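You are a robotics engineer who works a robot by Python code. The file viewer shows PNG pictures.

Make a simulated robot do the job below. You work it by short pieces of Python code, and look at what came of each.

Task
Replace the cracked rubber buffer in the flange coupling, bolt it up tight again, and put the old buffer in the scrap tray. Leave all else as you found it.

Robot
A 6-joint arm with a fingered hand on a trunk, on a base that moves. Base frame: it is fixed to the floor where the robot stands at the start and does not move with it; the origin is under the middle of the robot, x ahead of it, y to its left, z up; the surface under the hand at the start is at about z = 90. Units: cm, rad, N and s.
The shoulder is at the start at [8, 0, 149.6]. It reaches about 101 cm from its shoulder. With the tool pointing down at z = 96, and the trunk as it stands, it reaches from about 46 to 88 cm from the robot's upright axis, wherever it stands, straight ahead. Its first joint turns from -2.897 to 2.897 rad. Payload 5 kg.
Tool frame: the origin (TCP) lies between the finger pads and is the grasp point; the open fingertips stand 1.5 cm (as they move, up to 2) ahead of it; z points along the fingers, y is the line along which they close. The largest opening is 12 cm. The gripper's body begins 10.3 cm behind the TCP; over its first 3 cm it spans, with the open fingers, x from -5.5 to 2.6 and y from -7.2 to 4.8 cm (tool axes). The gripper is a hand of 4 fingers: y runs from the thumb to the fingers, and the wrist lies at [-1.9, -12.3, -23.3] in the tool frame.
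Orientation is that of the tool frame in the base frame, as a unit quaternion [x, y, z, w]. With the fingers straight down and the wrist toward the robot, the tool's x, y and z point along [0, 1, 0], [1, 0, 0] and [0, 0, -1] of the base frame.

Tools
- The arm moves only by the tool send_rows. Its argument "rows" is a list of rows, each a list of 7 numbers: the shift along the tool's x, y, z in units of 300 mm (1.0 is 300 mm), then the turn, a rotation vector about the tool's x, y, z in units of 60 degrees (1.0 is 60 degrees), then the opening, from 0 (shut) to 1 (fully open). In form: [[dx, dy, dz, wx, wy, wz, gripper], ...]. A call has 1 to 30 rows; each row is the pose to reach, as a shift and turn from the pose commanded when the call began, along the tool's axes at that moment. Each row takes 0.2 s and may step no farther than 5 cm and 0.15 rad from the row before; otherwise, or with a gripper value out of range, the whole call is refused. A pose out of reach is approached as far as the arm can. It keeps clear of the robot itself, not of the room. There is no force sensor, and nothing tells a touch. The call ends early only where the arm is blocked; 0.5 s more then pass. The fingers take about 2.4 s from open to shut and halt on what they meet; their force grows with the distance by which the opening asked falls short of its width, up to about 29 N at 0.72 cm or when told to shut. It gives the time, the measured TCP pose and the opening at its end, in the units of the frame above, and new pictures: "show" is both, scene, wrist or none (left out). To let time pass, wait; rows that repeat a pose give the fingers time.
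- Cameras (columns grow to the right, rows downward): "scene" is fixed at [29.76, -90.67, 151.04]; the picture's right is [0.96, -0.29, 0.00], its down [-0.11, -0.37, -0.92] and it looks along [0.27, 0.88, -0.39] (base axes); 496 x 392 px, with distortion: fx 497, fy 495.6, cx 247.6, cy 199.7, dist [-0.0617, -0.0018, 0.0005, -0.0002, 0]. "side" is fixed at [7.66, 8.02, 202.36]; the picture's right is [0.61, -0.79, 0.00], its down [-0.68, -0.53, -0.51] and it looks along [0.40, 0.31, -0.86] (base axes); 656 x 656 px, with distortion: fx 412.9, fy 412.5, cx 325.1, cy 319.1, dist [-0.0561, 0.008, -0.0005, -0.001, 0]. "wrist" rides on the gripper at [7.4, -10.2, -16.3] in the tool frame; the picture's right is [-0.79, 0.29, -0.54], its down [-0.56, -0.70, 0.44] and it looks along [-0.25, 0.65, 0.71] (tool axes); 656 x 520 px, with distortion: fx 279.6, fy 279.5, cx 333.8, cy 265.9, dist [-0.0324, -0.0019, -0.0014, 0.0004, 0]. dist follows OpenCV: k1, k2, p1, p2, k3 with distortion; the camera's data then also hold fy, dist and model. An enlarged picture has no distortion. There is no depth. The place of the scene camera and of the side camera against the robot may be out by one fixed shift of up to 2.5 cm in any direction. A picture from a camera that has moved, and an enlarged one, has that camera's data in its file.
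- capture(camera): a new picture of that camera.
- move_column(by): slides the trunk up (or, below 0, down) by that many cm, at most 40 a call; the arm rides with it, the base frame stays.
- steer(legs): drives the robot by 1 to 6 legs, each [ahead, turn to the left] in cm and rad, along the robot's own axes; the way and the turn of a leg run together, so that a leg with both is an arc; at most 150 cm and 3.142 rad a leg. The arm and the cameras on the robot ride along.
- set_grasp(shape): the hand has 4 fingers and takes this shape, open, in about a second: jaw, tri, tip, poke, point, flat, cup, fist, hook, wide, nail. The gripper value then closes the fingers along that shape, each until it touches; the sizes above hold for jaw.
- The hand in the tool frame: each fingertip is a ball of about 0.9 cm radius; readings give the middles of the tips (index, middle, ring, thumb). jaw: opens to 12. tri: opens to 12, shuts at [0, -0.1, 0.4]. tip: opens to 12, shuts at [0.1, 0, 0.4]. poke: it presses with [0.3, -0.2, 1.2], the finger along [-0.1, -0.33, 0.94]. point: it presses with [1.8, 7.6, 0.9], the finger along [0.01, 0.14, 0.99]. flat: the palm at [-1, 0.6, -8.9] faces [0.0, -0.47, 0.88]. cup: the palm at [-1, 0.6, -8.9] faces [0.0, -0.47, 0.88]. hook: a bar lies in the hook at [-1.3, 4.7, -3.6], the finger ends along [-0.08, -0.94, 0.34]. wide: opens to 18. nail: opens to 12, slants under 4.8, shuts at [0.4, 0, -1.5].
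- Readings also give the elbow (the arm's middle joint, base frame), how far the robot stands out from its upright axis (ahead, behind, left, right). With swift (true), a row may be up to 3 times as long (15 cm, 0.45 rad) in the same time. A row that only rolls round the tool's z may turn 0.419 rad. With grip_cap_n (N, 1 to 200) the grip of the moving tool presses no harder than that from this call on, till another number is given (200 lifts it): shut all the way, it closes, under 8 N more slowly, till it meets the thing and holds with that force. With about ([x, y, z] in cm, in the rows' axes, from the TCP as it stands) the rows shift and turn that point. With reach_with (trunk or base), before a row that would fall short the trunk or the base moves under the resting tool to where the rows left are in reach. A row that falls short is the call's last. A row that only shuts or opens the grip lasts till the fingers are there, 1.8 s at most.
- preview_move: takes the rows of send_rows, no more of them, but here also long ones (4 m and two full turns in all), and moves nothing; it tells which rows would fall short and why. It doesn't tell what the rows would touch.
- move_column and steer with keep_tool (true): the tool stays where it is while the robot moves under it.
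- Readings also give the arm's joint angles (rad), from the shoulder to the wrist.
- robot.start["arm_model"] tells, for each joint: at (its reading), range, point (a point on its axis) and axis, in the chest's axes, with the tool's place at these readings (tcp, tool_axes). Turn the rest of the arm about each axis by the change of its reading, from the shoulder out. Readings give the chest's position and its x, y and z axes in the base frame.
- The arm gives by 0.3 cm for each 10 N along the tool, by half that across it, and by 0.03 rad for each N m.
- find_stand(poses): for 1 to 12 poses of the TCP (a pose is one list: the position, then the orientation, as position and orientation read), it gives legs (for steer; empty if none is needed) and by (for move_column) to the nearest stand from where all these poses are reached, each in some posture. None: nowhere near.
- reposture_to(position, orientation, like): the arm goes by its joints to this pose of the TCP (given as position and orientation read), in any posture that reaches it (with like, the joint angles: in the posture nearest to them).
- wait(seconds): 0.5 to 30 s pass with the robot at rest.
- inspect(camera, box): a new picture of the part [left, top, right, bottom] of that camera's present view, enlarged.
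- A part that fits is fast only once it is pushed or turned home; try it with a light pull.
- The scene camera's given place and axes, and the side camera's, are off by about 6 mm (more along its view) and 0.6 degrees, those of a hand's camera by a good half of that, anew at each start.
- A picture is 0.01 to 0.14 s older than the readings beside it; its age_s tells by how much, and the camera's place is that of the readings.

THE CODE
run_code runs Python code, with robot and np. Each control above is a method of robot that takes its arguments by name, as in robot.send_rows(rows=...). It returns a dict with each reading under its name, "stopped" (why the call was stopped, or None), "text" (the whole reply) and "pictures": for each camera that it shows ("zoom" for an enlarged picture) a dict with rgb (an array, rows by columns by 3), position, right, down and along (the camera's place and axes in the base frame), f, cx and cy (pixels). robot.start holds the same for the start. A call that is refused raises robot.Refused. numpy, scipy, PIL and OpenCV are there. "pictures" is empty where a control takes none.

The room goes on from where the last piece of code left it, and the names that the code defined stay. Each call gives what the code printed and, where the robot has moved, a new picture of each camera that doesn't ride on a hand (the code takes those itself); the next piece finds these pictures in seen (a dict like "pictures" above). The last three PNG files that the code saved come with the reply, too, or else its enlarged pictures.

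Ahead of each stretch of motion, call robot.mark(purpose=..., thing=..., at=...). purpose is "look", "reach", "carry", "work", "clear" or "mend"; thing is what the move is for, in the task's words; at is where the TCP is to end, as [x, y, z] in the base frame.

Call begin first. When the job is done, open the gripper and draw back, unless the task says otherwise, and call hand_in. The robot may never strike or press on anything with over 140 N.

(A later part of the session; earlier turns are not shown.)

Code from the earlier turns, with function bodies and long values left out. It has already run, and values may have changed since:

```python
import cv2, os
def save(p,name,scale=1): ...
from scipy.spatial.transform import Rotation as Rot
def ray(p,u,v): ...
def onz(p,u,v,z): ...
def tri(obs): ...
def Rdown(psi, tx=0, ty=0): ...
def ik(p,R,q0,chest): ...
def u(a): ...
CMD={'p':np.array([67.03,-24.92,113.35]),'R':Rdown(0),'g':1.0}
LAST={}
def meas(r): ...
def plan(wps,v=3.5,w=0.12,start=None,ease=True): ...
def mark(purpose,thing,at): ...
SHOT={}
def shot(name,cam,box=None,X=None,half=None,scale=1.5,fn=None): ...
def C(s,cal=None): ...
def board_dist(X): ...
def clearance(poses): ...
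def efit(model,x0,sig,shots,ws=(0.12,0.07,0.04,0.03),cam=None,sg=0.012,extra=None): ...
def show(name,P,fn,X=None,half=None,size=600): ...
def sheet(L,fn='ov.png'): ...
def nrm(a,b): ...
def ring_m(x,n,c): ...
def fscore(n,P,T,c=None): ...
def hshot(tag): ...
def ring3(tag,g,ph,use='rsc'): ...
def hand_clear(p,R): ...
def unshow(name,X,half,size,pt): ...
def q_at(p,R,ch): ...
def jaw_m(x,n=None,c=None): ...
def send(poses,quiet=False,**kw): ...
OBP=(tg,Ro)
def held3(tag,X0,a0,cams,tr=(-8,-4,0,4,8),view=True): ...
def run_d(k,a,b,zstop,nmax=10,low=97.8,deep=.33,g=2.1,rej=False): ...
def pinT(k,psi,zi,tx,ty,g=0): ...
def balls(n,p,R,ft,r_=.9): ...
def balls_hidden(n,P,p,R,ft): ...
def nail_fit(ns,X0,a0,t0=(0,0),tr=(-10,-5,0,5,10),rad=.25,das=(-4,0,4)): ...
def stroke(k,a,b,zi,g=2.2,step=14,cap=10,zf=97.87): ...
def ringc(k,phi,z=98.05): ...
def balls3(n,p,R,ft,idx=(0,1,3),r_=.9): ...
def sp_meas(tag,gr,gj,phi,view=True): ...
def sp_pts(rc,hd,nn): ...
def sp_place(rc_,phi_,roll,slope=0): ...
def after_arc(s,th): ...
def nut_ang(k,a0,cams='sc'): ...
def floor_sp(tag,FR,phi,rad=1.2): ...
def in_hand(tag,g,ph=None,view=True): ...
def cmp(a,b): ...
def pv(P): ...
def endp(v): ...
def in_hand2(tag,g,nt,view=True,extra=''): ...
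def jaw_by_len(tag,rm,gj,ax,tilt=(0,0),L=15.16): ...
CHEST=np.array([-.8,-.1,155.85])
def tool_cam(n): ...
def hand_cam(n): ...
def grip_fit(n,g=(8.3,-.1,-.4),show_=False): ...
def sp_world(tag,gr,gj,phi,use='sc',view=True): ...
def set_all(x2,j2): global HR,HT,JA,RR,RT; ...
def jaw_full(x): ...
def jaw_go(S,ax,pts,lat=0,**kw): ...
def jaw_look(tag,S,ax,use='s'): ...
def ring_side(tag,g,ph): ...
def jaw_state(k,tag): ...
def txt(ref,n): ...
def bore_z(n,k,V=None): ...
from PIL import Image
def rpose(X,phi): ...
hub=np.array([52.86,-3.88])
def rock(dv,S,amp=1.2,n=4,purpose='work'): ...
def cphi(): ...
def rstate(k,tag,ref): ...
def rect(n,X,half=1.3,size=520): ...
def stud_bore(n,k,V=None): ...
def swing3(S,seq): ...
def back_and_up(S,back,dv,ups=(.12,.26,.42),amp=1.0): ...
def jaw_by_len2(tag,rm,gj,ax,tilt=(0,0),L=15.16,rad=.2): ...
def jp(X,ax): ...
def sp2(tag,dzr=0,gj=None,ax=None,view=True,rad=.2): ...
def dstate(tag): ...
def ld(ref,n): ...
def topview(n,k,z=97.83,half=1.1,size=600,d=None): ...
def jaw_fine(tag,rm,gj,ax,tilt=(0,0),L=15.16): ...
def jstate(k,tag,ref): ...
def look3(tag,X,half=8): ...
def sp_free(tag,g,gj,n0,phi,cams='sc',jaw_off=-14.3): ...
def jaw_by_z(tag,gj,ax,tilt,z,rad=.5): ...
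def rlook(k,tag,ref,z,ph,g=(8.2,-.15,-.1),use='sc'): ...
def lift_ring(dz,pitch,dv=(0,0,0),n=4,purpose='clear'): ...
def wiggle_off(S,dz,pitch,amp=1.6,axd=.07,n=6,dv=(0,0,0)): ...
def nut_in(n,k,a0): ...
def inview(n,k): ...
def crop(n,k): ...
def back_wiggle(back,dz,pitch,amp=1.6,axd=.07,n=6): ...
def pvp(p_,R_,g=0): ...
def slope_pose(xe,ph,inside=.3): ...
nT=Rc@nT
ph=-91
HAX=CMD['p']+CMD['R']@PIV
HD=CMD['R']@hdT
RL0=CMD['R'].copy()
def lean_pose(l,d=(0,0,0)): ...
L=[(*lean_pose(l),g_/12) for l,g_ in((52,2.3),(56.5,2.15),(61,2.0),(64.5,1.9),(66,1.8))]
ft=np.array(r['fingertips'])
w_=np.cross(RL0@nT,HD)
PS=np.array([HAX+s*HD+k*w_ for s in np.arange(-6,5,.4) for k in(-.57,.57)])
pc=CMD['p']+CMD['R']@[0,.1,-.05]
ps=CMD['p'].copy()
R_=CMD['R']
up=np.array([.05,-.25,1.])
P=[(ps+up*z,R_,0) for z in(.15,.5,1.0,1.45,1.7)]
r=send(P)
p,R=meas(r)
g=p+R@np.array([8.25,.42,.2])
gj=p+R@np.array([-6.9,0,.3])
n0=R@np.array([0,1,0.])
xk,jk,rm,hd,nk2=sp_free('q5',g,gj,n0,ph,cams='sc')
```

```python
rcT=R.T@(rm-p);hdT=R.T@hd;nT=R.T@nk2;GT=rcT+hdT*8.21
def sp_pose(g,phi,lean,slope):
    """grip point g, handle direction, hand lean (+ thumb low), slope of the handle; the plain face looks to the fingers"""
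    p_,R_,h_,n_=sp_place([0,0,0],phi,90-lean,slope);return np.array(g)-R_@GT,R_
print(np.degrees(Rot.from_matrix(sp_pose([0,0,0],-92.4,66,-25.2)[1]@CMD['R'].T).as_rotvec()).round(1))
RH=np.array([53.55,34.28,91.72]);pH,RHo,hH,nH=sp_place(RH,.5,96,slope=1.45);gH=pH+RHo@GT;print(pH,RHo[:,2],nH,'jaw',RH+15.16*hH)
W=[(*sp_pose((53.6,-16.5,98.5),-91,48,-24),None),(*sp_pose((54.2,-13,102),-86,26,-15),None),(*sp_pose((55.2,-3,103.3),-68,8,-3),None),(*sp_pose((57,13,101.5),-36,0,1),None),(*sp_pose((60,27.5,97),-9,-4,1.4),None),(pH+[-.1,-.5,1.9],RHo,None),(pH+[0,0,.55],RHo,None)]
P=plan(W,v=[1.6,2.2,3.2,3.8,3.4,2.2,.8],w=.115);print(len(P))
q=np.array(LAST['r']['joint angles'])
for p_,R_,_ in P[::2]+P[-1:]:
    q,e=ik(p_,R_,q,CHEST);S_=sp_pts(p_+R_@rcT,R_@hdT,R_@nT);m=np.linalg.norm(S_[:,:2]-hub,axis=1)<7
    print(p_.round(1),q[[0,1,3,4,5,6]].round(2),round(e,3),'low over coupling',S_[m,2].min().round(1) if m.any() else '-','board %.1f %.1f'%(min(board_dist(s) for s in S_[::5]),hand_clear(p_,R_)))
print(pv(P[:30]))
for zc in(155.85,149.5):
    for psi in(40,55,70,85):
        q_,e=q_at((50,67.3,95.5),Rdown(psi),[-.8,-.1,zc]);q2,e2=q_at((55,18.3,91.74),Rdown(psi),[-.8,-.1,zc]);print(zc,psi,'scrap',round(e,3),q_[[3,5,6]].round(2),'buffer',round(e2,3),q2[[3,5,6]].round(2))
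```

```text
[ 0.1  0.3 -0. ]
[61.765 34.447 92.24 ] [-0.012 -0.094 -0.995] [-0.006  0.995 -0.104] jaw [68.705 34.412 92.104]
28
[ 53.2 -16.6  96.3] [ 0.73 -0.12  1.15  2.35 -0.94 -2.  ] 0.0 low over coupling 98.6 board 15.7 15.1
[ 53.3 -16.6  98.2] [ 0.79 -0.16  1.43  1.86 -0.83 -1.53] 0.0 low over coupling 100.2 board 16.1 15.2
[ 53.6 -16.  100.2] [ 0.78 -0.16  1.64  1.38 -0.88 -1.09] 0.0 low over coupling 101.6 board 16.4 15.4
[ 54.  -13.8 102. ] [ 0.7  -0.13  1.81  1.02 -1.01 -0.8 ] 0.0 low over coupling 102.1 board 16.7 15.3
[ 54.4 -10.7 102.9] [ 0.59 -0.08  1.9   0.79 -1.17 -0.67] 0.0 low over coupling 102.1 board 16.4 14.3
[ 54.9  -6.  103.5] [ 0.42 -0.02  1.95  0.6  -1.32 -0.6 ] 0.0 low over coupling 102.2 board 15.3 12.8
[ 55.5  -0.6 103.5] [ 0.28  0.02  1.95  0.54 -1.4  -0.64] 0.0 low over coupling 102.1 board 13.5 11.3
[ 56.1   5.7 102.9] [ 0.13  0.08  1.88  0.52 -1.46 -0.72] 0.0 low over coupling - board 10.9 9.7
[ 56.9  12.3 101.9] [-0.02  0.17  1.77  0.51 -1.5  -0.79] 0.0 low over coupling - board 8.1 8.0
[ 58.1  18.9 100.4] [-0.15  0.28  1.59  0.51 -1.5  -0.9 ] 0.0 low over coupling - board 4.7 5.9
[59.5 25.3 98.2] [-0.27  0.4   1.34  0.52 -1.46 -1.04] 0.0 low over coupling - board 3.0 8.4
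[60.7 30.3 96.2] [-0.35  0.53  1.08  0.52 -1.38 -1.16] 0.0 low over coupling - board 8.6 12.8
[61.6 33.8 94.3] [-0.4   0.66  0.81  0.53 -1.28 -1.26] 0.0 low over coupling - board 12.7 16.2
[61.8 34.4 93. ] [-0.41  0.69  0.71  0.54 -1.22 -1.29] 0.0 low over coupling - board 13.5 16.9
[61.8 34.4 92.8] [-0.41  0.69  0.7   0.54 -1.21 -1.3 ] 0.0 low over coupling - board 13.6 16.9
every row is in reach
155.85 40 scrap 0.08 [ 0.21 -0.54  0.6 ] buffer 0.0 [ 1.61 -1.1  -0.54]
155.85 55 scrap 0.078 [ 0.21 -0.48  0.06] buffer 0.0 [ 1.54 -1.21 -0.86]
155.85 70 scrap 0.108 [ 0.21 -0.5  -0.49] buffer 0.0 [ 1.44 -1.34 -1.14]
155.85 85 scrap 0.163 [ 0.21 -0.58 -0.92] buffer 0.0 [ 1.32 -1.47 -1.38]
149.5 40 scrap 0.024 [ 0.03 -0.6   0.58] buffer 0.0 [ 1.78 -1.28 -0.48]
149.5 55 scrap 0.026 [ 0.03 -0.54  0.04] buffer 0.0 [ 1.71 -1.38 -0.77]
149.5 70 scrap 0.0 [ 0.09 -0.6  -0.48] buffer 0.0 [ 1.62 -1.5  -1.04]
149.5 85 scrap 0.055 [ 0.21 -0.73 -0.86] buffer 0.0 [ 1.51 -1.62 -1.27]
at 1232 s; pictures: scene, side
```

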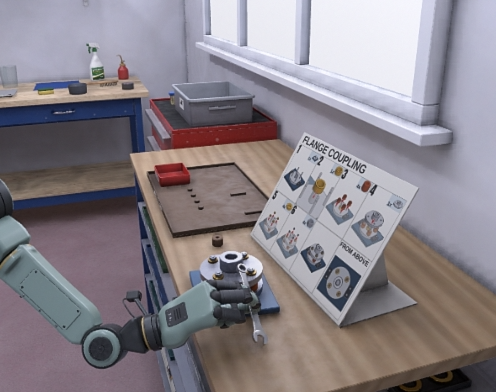

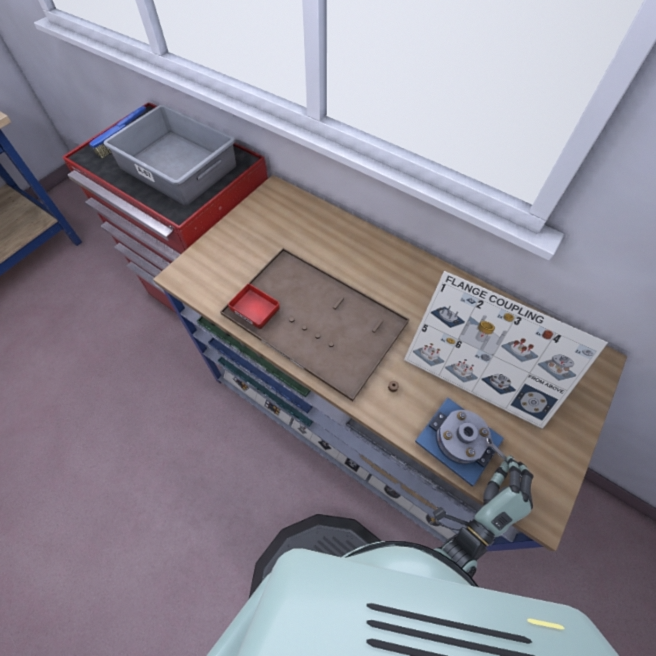

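```python
W=[(*sp_pose((53.6,-16.5,98.5),-91,48,-24),None),(*sp_pose((54.2,-13,102),-86,26,-15),None),(*sp_pose((54.8,-3,103.3),-68,8,-3),None),(*sp_pose((56,13,101.7),-37,0,1),None),(*sp_pose((58.6,27.5,97.6),-10,-4,1.4),None),(pH+[-.2,-.4,2.0],RHo,None),(pH+[0,0,.55],RHo,None)]
P=plan(W,v=[1.6,2.2,3.2,3.8,3.4,2.2,.8],w=.115);print(len(P),pv(P))
print(min(min(board_dist(s) for s in sp_pts(p_+R_@rcT,R_@hdT,R_@nT)) for p_,R_,_ in P[14:]));clearance(P[8:])
mark('carry','spanner',pH);r=send(P);print(r['fingertips'])
p,R=meas(r);PS=sp_pts(p+R@rcT,R@hdT,R@nT)
hshot('q6');cmp('hq5','hq6');Image.open('ov.png').save('a.png')
shot('cq6r','scene',X=p+R@rcT,half=4,fn='t');shot('cq6j','scene',X=p+R@(rcT+15.16*hdT),half=4,fn='t');shot('sq6r','side',X=p+R@rcT,half=4,fn='t');shot('sq6j','side',X=p+R@(rcT+15.16*hdT),half=4,fn='t');os.remove('t.png')
sheet([show(n_,PS,None,X=p+R@(rcT+(15.16 if n_[-1]=='j' else 0)*hdT),half=2.6,size=480) for n_ in('cq6r','sq6r','cq6j','sq6j')])
```

```text
28 every row is in reach
3.4286672683493298
clear wrist/hand/cam [ 6.941  2.883 17.234] ik err 0.0 q end [-0.408  0.693  0.     0.698  0.542 -1.209 -1.298]
t 1238.4 p [61.66 34.49 92.87] dp [-0.105  0.043  0.08 ] drot(deg,base) [-0.1  -0.05  0.16] yaw 89.6 grip 0.01 STOP: None
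[[1.11, 0.64, 0.41], [-1.25, 0.53, 0.28], [-3.28, -0.49, -7.81], [0.01, -0.5, 0.15]]
at 1238 s; pictures: scene, side, a.png, ov.png
```

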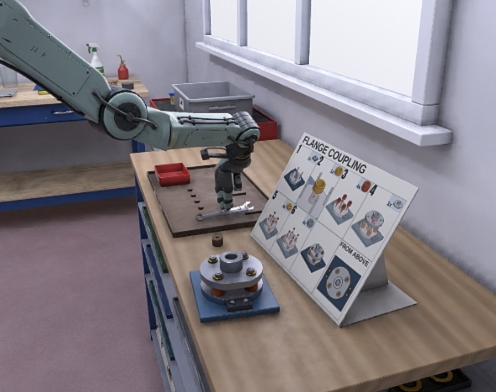

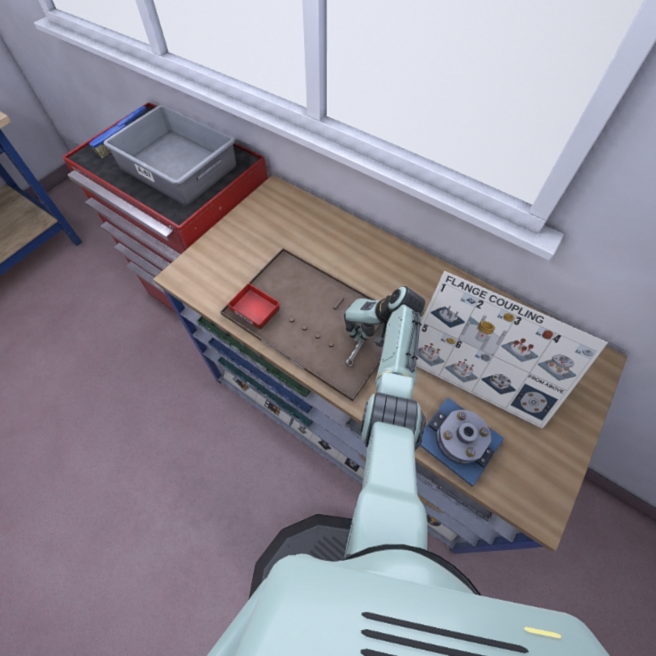

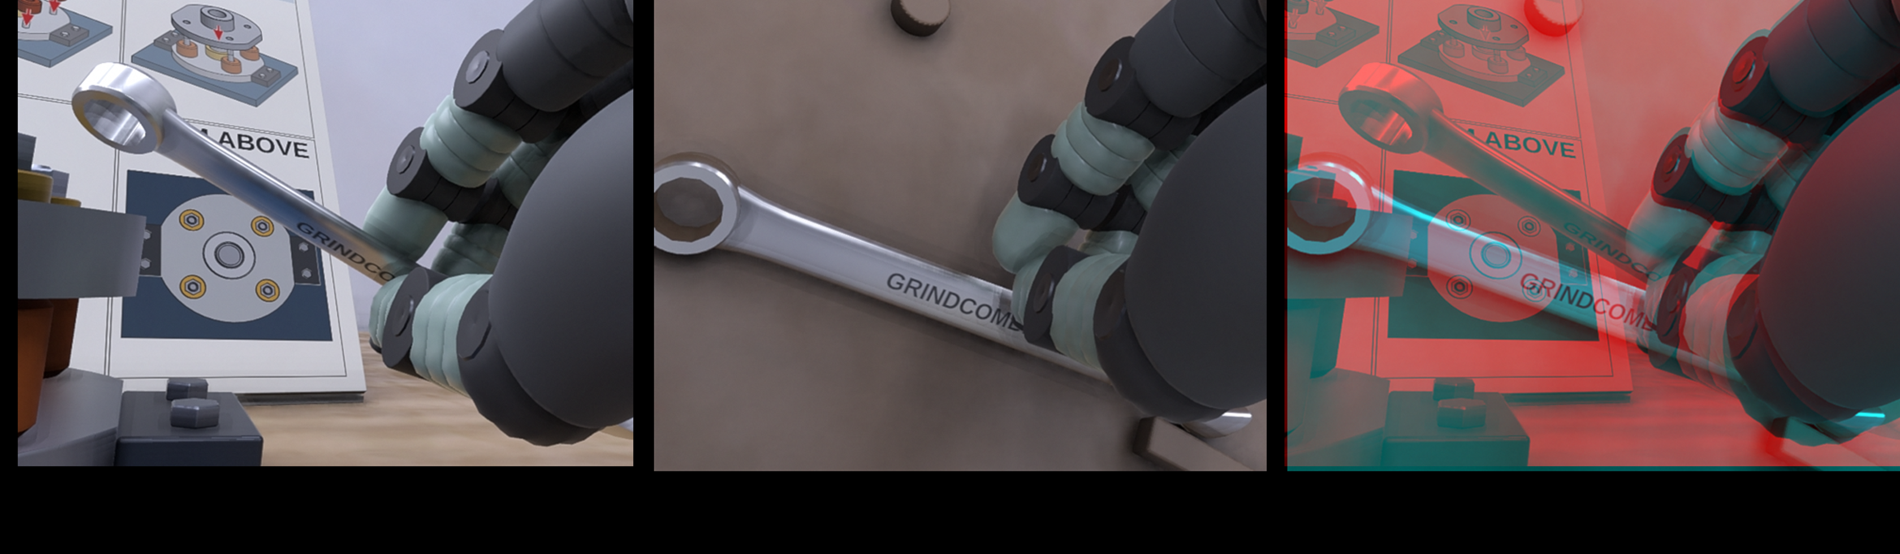

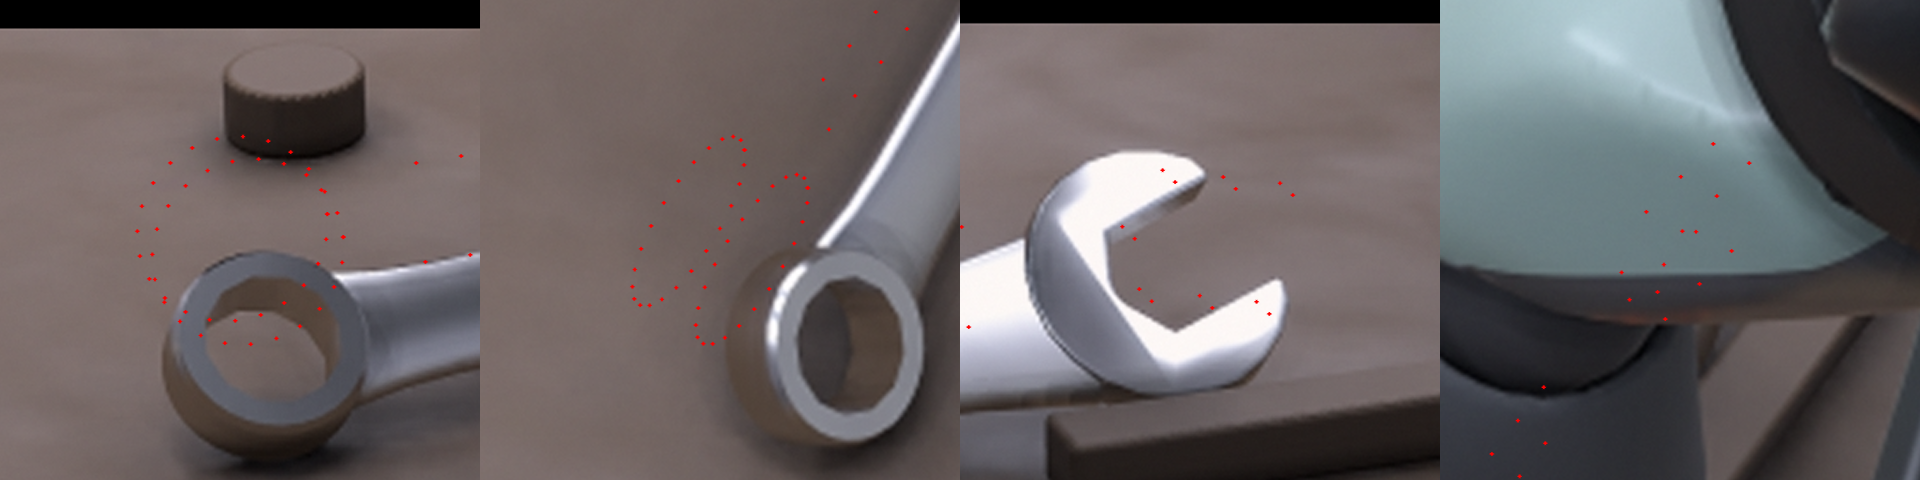

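```python
Xr=p+R@rcT;Xj=p+R@(rcT+15.16*hdT)
g,e=tri([(C('cq6r'),*unshow('cq6r',Xr,2.6,480,(270,339))),(C('sq6r'),*unshow('sq6r',Xr,2.6,480,(850-480,346)))]);print('ring top',g,e)
o_,d_=ray(C('cq6j'),*unshow('cq6j',Xj,2.6,480,(1178-960,262)));b=d_@(o_-g);sq=np.sqrt(b*b-((o_-g)@(o_-g)-15.16**2));print(o_+(-b-sq)*d_,o_+(-b+sq)*d_)
best=None
for ty in(-30,-45,-60):
    x=np.r_[g,0,ty,5,.746,1.023]
    for _ in range(2): x,sd=efit(ring_m,x,[.15,.15,.15,10,12,10,.0005,.0005],['cq6r','sq6r'],ws=(.15,.08,.04,.03))
    sc=[fscore(n_,*ring_m(x,0,0)) for n_ in('cq6r','sq6r')];n_=nrm(x[3],x[4]);n_/=np.linalg.norm(n_);print(x[:6].round(2),n_.round(2),sc)
    if best is None or sum(sc)>best[0]: best=(sum(sc),x,n_)
shot('cq6','scene',X=p,half=10,fn='a',scale=2);shot('wq6','wrist',X=Xj,half=5,fn='b',scale=1.5);shot('cq6p','scene',X=p,half=3.5,fn='c',scale=2)
```

```text
ring top [53.411 32.538 91.962] [0.01, 0.01]
[65.477 24.836 96.954] [68.412 34.68  92.424]
[ 53.43  32.54  91.96   6.34 -51.96   6.84] [ 0.08 -0.67  0.74] [0.63, 0.95]
[ 53.43  32.54  91.96   6.34 -51.96   6.84] [ 0.08 -0.67  0.74] [0.63, 0.95]
[ 53.43  32.54  91.96   6.34 -51.96   6.84] [ 0.08 -0.67  0.74] [0.63, 0.95]
at 1238 s; pictures: a.png, b.png, c.png
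```

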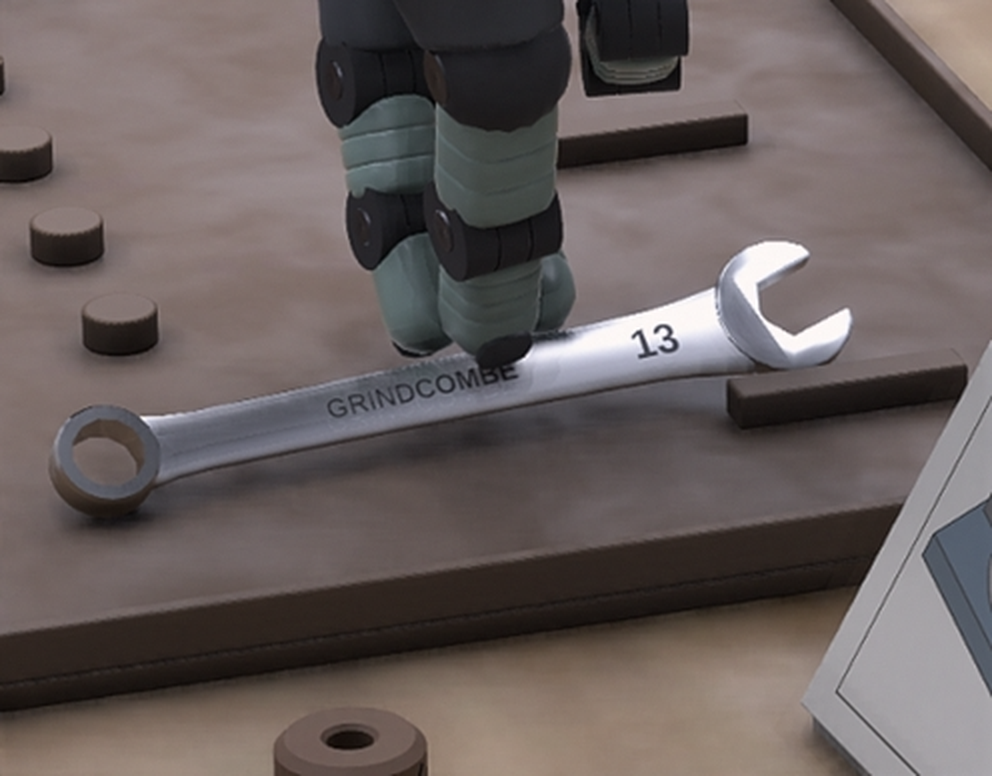

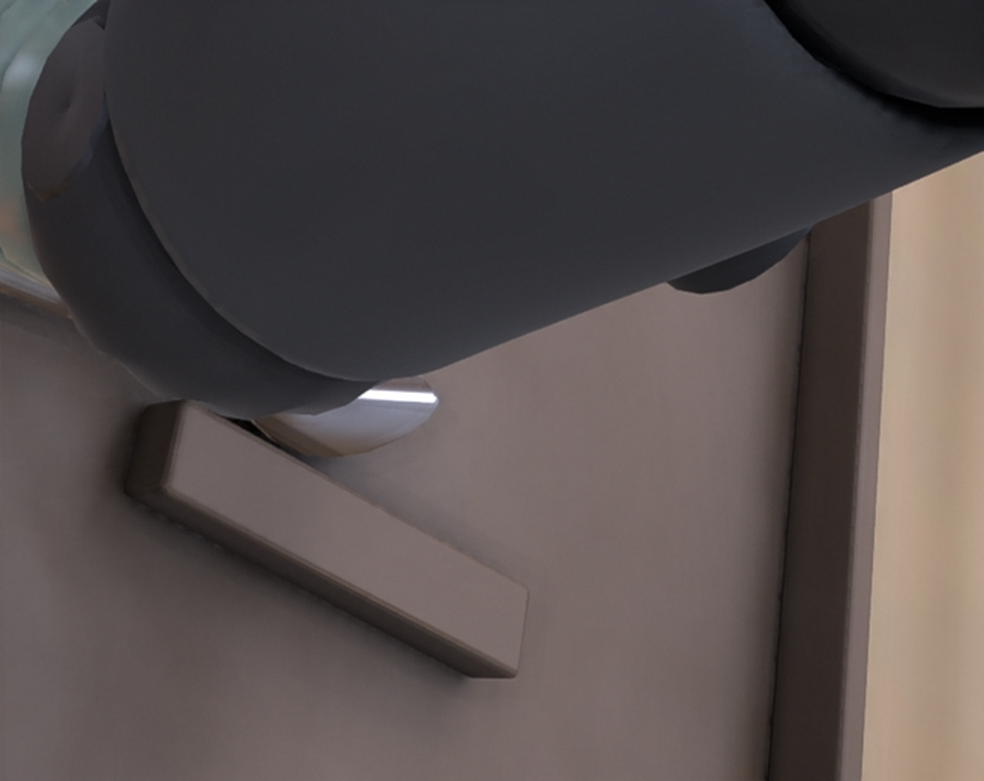

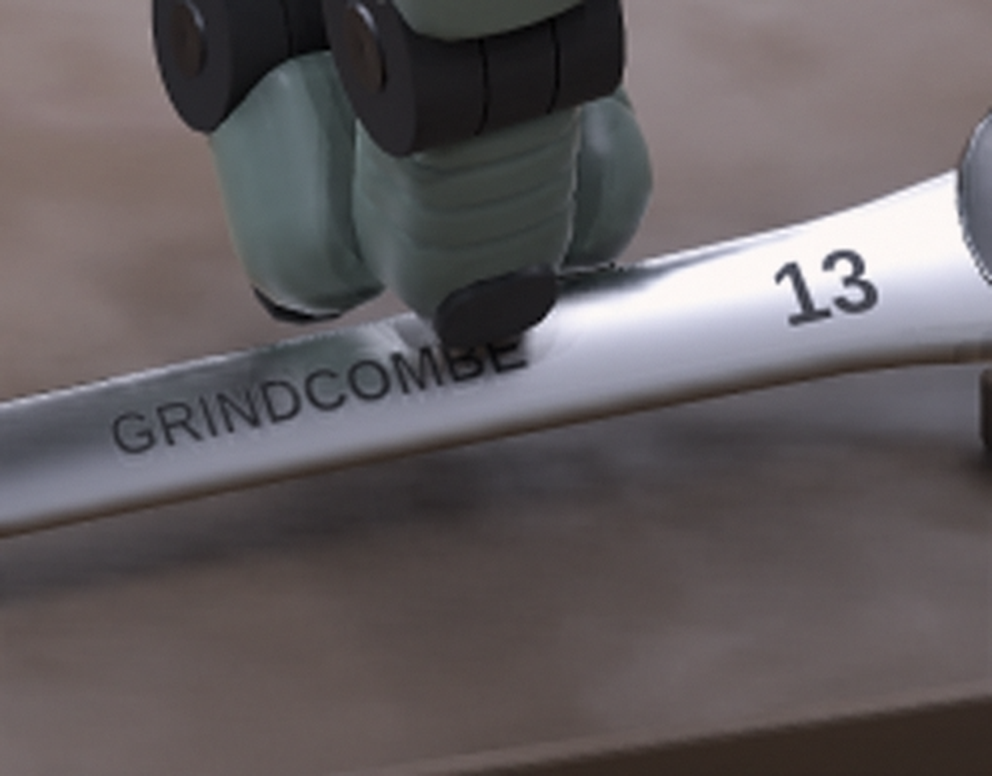

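```python
ps=CMD['p'].copy();Rs_=CMD['R'].copy()
def rz(a): return Rot.from_euler('z',a,degrees=True).as_matrix()@Rs_
P=[(ps+[0,y,z],rz(a),g_/12) for y,z,a,g_ in((.2,-.03,-.8,0),(.55,-.12,-2.2,0),(.9,-.22,-3.5,0),(1.1,-.28,-4,0),(1.25,-.25,-4,.8),(1.4,-.1,-4,1.7))]
mark('carry','spanner',P[-1][0]);send(P,quiet=True)
P=plan([(ps+[-.2,1.2,1.2],rz(-5),2.8),(ps+[-1.2,-1,3.6],rz(-11),4.0)],v=[1.2,1.8])
mark('clear','spanner',P[-1][0]);r=send(P);print(r['fingertips'])
shot('cq7','scene',X=[61,35,91.5],half=11,fn='a',scale=2);shot('wq7','wrist',X=[60,35,91],half=10,fn='b',scale=1.5)
```

```text
t 1241.6 p [60.48 33.51 96.38] dp [-0.085  0.063 -0.01 ] drot(deg,base) [ 0.24 -0.37  0.14] yaw 78.5 grip 3.74 STOP: None
[[1.07, 2.91, 0.48], [-1.09, 2.89, 0.45], [-3.27, -0.77, -6.62], [-0.02, -3.07, 0.41]]
at 1242 s; pictures: scene, side, a.png, b.png
```

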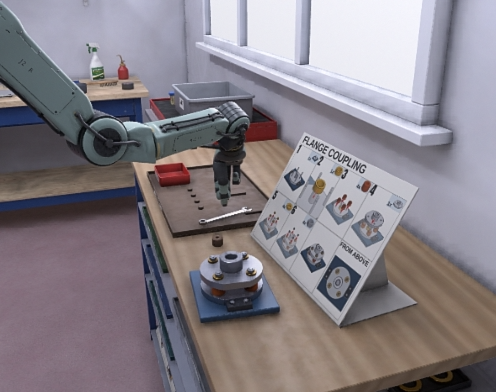

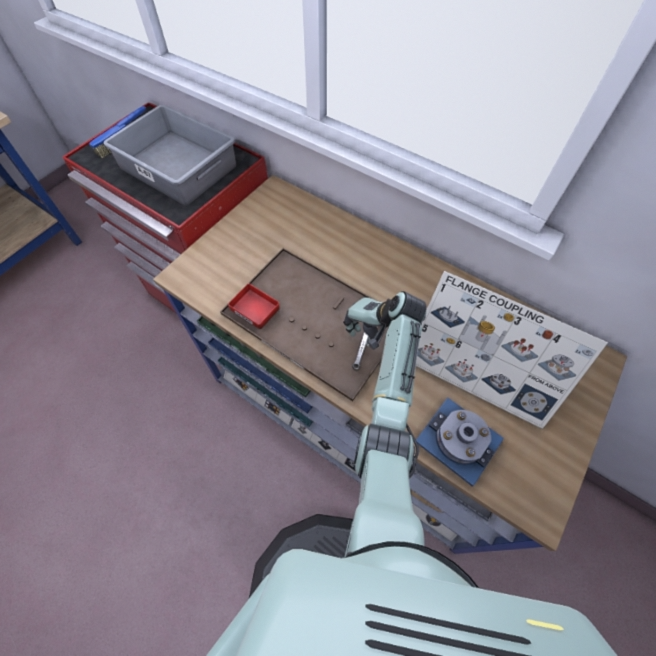

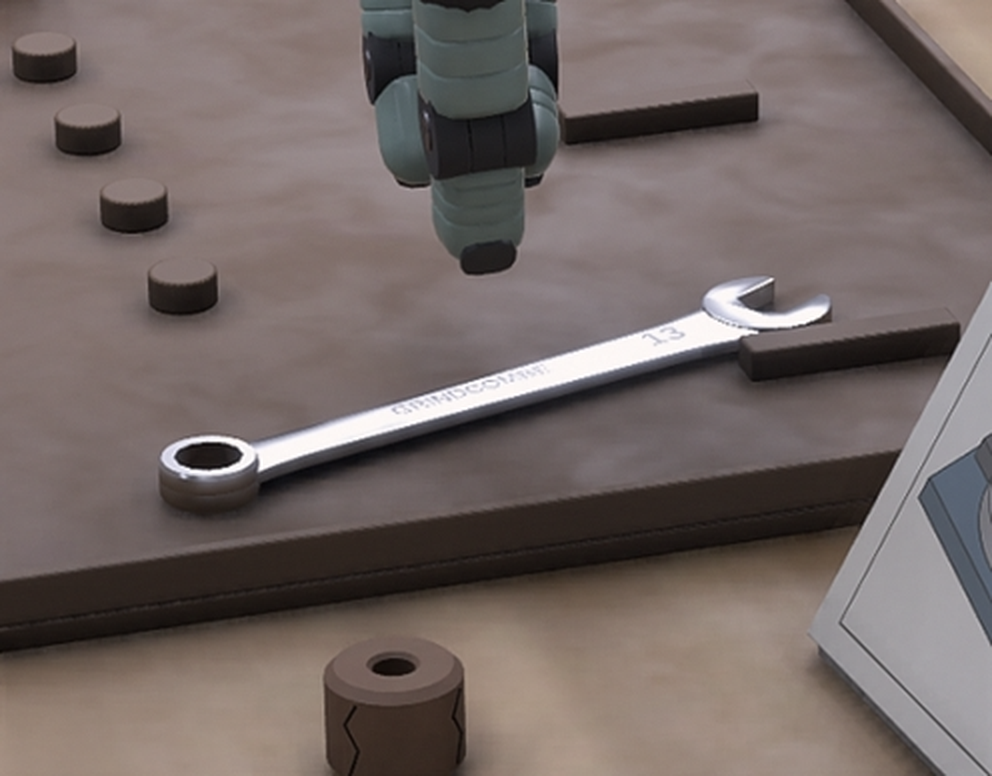

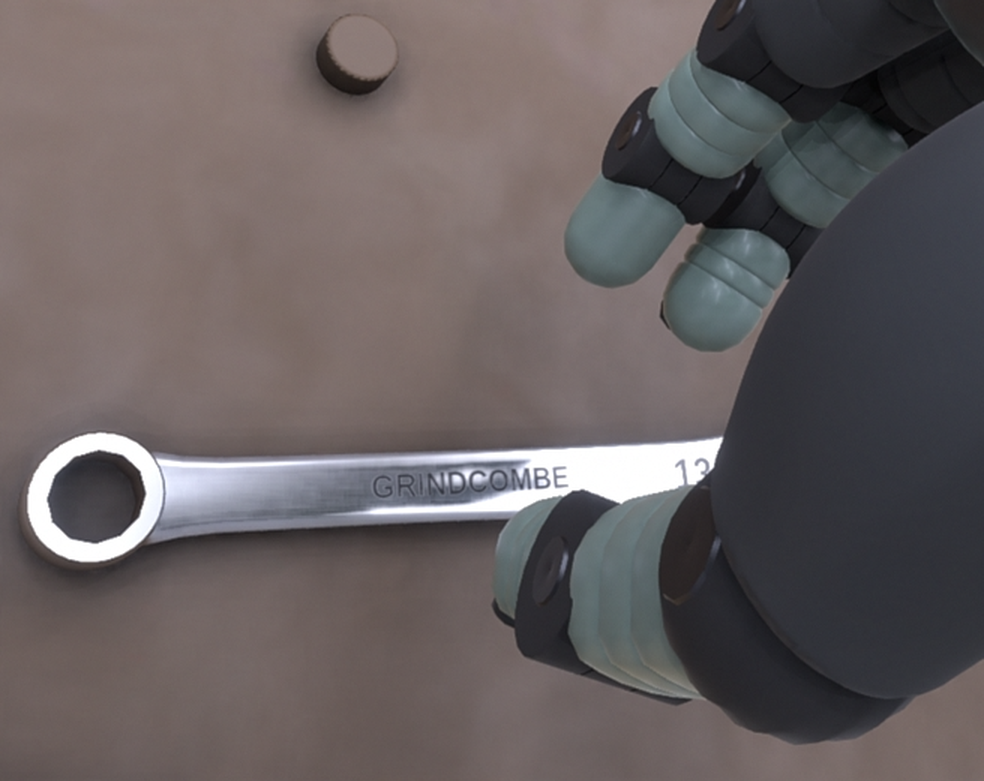

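```python
g=onz(C('cq7'),208,456,91.55);gj=onz(C('cq7'),768,303,90.9);print(g,gj)
for c_,nm in(('s','side'),('c','scene')): shot(c_+'q8',nm,X=g,half=4,fn='t')
shot('cjq8','scene',X=gj,half=4,fn='t');os.remove('t.png')
x=ring3('q8',g,20,use='sc');rm=x[:3]-[0,0,.42]
jk=jaw_by_z('cjq8',gj,35,(0,0),90.9,rad=.4)
d=jk[:3]-rm;print('len',np.linalg.norm(d),'dir',np.degrees(np.arctan2(d[1],d[0])))
home_r=np.array([53.55,35.7]);home_j=home_r+15.16*u(2)[:2]
for f_ in(0,.5,.54,1): print(f_,(rm[:2]+f_*d[:2]-(home_r+f_*(home_j-home_r))).round(2))
sheet([show('sq8',ring_m(x,0,0)[0],None,X=x[:3],half=2,size=480),show('cq8',ring_m(x,0,0)[0],None,X=x[:3],half=2,size=480),show('cjq8',jaw_m(jk)[0],None,X=jk[:3],half=2.5,size=480)])
```

```text
[53.79  30.524 91.55 ] [68.002 36.048 90.9  ]
ring [53.806 30.565 91.529  0.723  0.681 20.   ] [0.74, 0.96]
jaw [68.029 35.723 90.9    0.38  -0.811 34.557] 0.96
len 15.131222184406042 dir 19.935712203634846
0 [ 0.26 -5.14]
0.5 [-0.21 -2.82]
0.54 [-0.24 -2.64]
1 [-0.67 -0.51]
at 1242 s; pictures: ov.png
```

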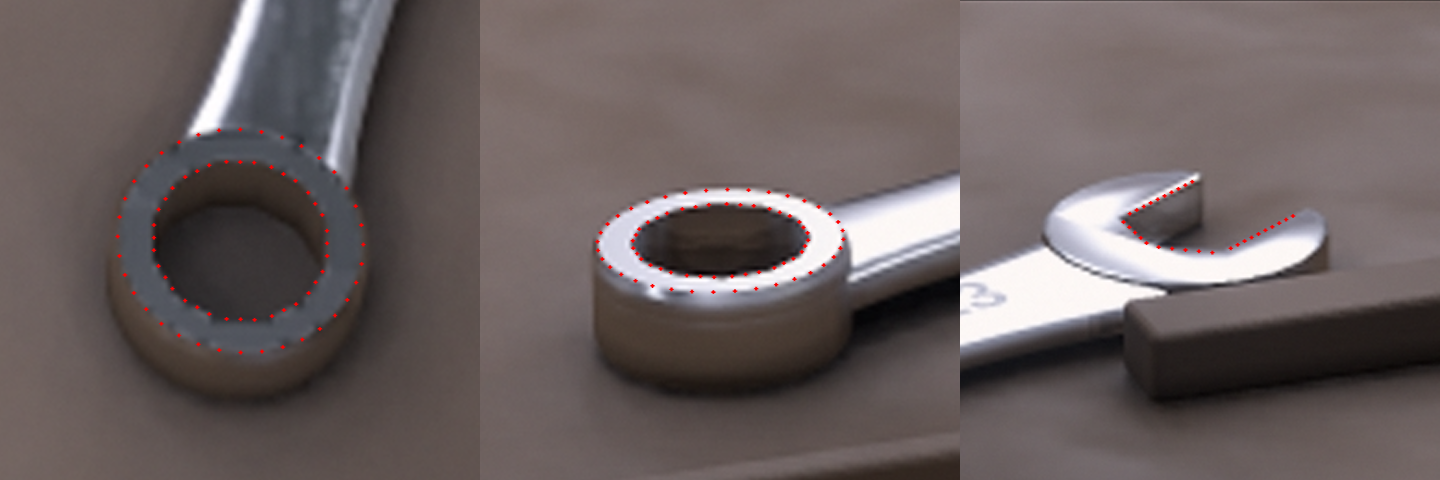

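```python
TH=np.array([-.02,-3.07,.41]);JC=jk[:2].copy();ZT=91.74
def thumb_pose(X,psi,lean):
    R_=Rot.from_rotvec(u(psi-90)*np.radians(lean)).as_matrix()@Rdown(psi);return np.array(X,float)-R_@TH,R_
def tpos(a,gap=0,z=ZT): return np.r_[JC-15.14*u(a)[:2]-(1.88+gap)*u(a+90)[:2],z]
W=[(*thumb_pose(tpos(20,.7,93.6),76,12),4.0),(*thumb_pose(tpos(20,.5,ZT+.25),75,14),4.0),(*thumb_pose(tpos(20,.3),75,14),4.0)]
P1=plan(W,v=[2.2,1.2,.5],w=.12)
P2=[(*thumb_pose(tpos(a),75-(20-a)*.3,14),4/12) for a in(19.5,17.5,14.8,11.8,8.8,6,3.8,2.3,1.6)]
print(pv(P1+P2),P1[-1][0],P2[-1][0],'fingers z',(P2[0][0]+P2[0][1]@[1.1,2.9,.45])[2]-.9)
mark('reach','spanner',P1[-1][0]);send(P1,quiet=True)
mark('work','spanner',P2[-1][0]);r=send(P2);print(r['fingertips'])
shot('cq9','scene',X=[61,35,91.5],half=11,fn='a',scale=2);shot('wq9','wrist',X=[57,35,91],half=8,fn='b',scale=1.5)
```

```text
every row is in reach [55.274 31.283 92.881] [53.938 36.125 92.881] fingers z 92.24546188767896
t 1245.0 p [53.98 36.05 92.87] dp [ 0.042 -0.075 -0.011] drot(deg,base) [-0.45  0.04  0.08] yaw 69.6 grip 3.8 STOP: None
[[1.07, 2.91, 0.48], [-1.09, 2.89, 0.45], [-3.27, -0.77, -6.62], [-0.02, -3.07, 0.41]]
at 1245 s; pictures: scene, side, a.png, b.png
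```

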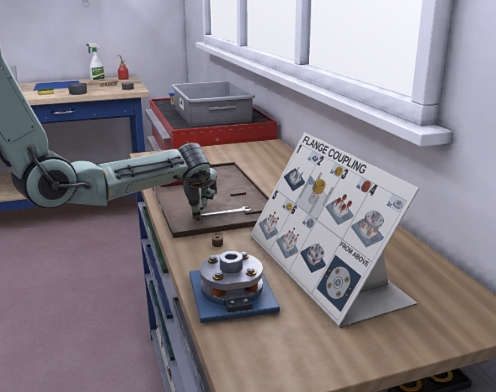

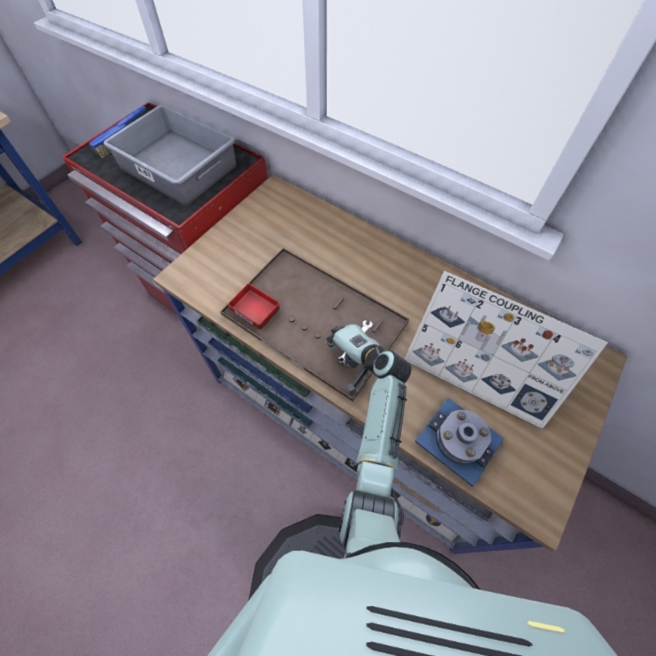

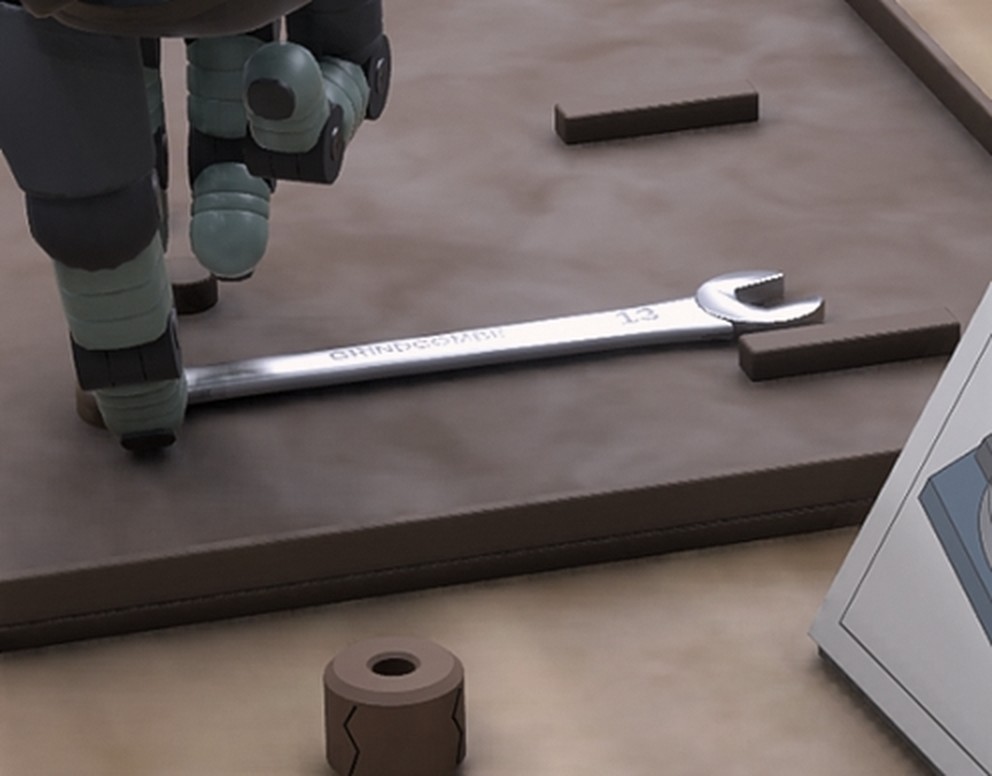

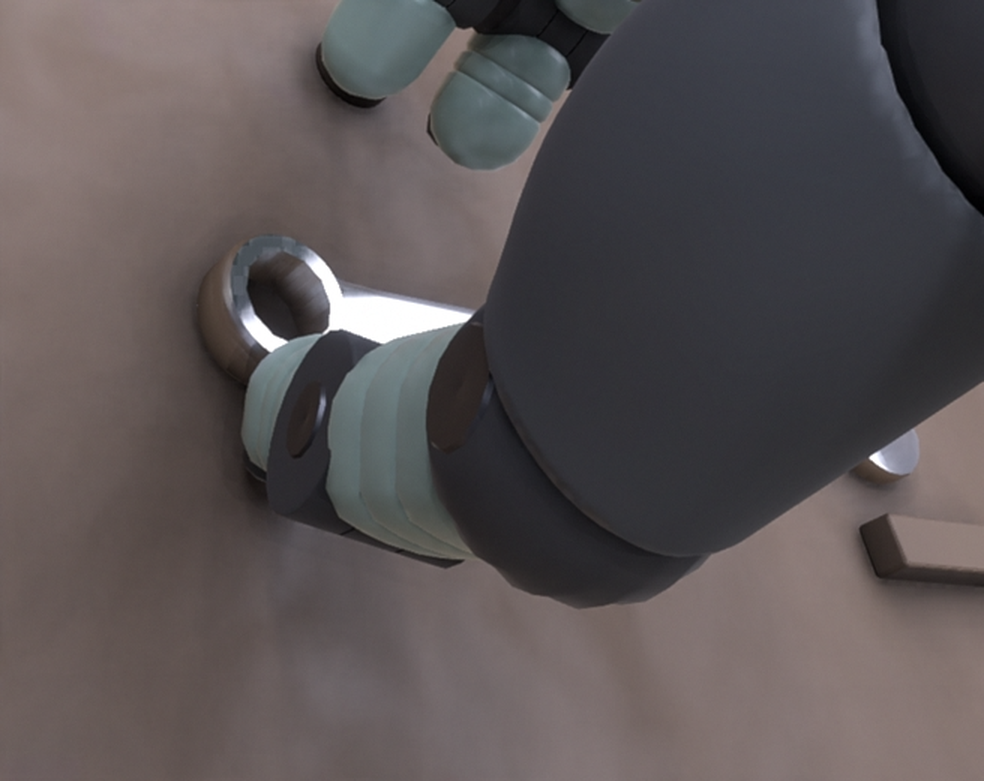

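```python
print(OBP)
shot('sb9','side',X=[55,18.3,92],half=4,fn='t');shot('cb9','scene',X=[55,18.3,92],half=4,fn='t');os.remove('t.png')
print('top from scene',onz(C('cq9'),394,664,92.22))
shot('str','side',X=[50,67.5,92.5],half=10,fn='a',scale=1.5);shot('ctr','scene',X=[50,67.5,92.5],half=9,fn='b',scale=2)
sheet([show(n_,np.array([[55,18.3,92.22]]),None,X=np.array([55,18.3,91.6]),half=2.5,size=500) for n_ in('sb9','cb9')])
```

```text
(array([55.  , 18.3 , 91.74]), array([[-0.035,  0.999,  0.026],
       [ 0.999,  0.035,  0.001],
       [ 0.   ,  0.026, -1.   ]]))
top from scene [55.106 18.607 92.22 ]
at 1245 s; pictures: a.png, b.png, ov.png
```

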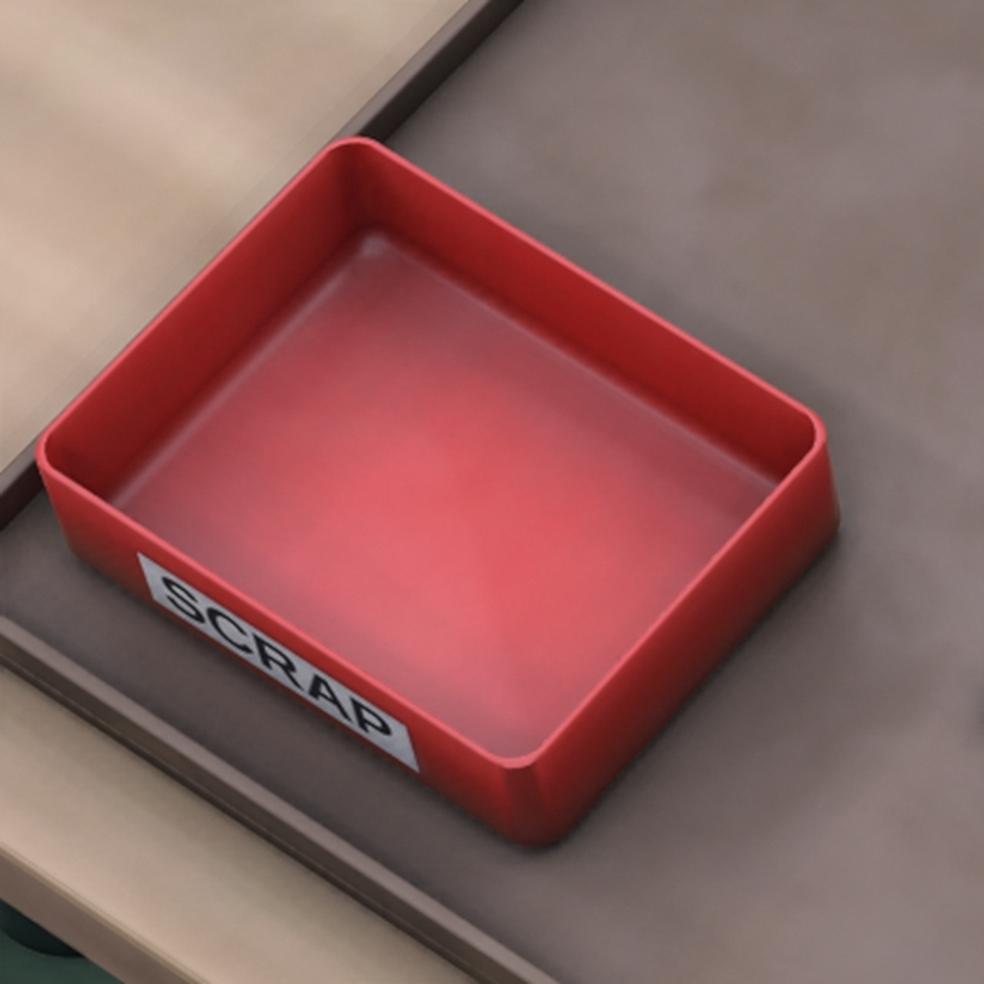

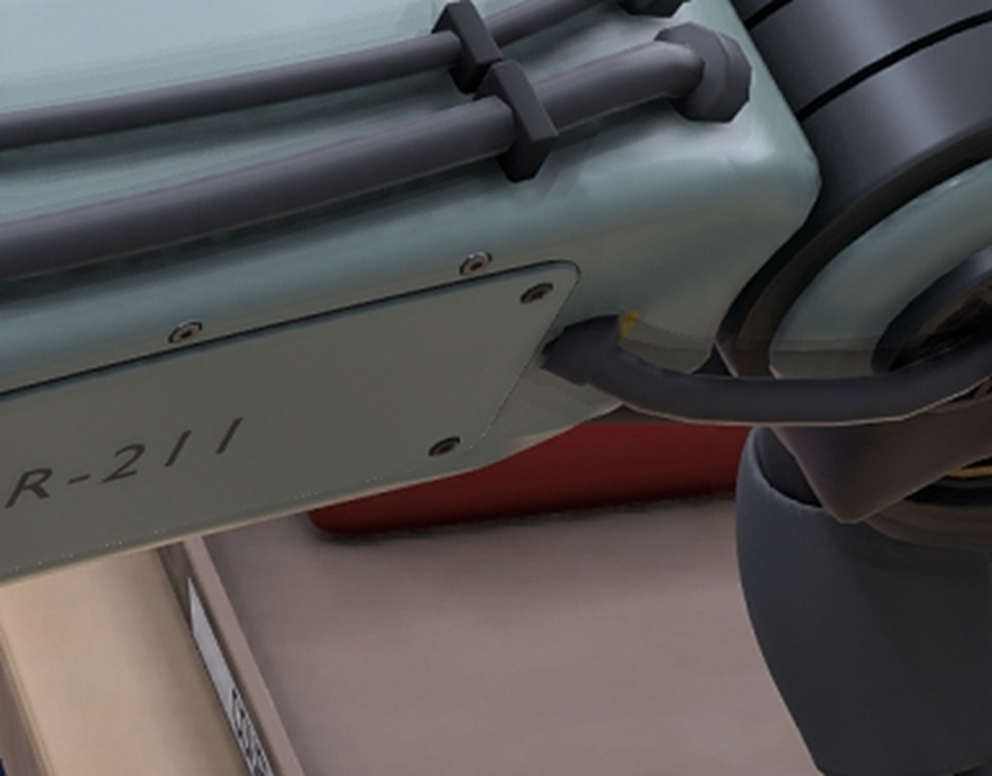

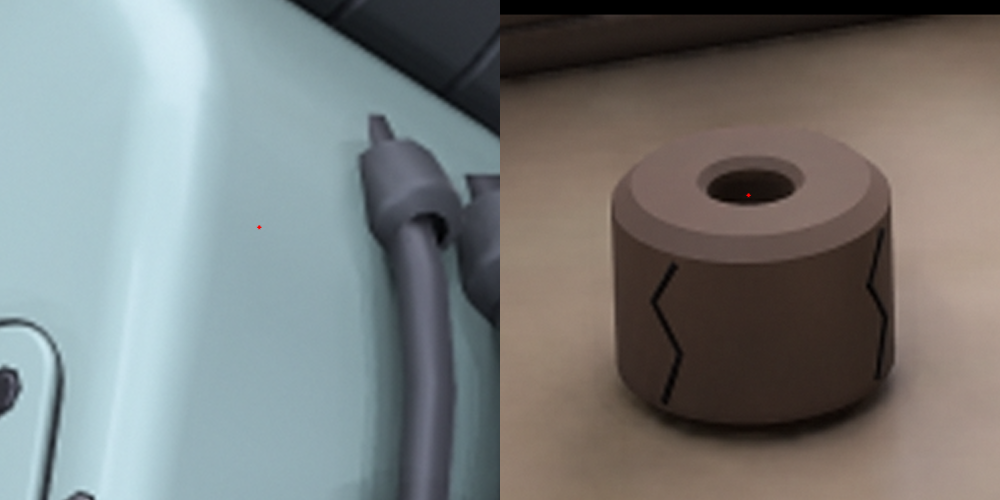

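```python
BT,e=tri([(C('tray_now'),864,943),(C('cq9'),394,664)]);print('buffer top',BT,e)
K,e=tri([(C('str'),820,430),(C('tray_nowc'),187,71)]);print('rim corner',K,e)
KS=np.array([onz(C('str'),*v,K[2]) for v in((355,128),(835,430),(520,778),(28,455))]);print(KS.round(2),KS.mean(0))
print('floor corner',tri([(C('str'),836,523),(C('tray_nowc'),191,152)]))
for zc in(155.85,150,146,142):
    o=[]
    for psi,ln in((60,0),(75,0),(60,10),(75,10),(60,18)):
        R_=Rot.from_rotvec(u(psi-90)*np.radians(ln)).as_matrix()@Rdown(psi);q_,e=q_at((50,66.5,92.7),R_,[-.8,-.1,zc]);o.append('%d/%d e%.3f q4 %.2f q6 %.2f'%(psi,ln,e,q_[3],q_[5]))
    q2,e2=q_at((55,18.3,91.74),Rdown(65),[-.8,-.1,zc]);print(zc,' | '.join(o),'|| buffer',round(e2,3),q2[[3,5]].round(2))
```

```text
buffer top [55.116 18.678 92.18 ] [0.01, 0.01]
rim corner [55.873 61.644 94.156] [0.08, 0.08]
[[55.66 74.08 94.16]
 [55.97 61.39 94.16]
 [46.17 61.03 94.16]
 [45.81 73.83 94.16]] [50.905 67.584 94.156]
floor corner (array([55.769, 61.483, 91.067]), [0.14, 0.14])
155.85 60/0 e0.120 q4 0.21 q6 -0.43 | 75/0 e0.159 q4 0.21 q6 -0.48 | 60/10 e0.044 q4 0.21 q6 -0.26 | 75/10 e0.096 q4 0.21 q6 -0.38 | 60/18 e0.007 q4 0.21 q6 0.12 || buffer 0.0 [ 1.48 -1.3 ]
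150 60/0 e0.002 q4 0.21 q6 -0.57 | 75/0 e0.045 q4 0.21 q6 -0.61 | 60/10 e0.081 q4 0.03 q6 -0.31 | 75/10 e0.021 q4 0.03 q6 -0.44 | 60/18 e0.000 q4 0.79 q6 -0.48 || buffer 0.0 [ 1.64 -1.44]
146 60/0 e0.053 q4 0.03 q6 -0.57 | 75/0 e0.009 q4 0.03 q6 -0.62 | 60/10 e0.158 q4 0.03 q6 -0.43 | 75/10 e0.094 q4 0.03 q6 -0.53 | 60/18 e0.000 q4 0.96 q6 -0.62 || buffer 0.0 [ 1.73 -1.54]
142 60/0 e0.107 q4 0.03 q6 -0.67 | 75/0 e0.063 q4 0.03 q6 -0.71 | 60/10 e0.221 q4 0.03 q6 -0.54 | 75/10 e0.156 q4 0.03 q6 -0.63 | 60/18 e0.000 q4 1.09 q6 -0.74 || buffer 0.0 [ 1.82 -1.64]
at 1245 s; pictures: none, as the robot has not moved
```

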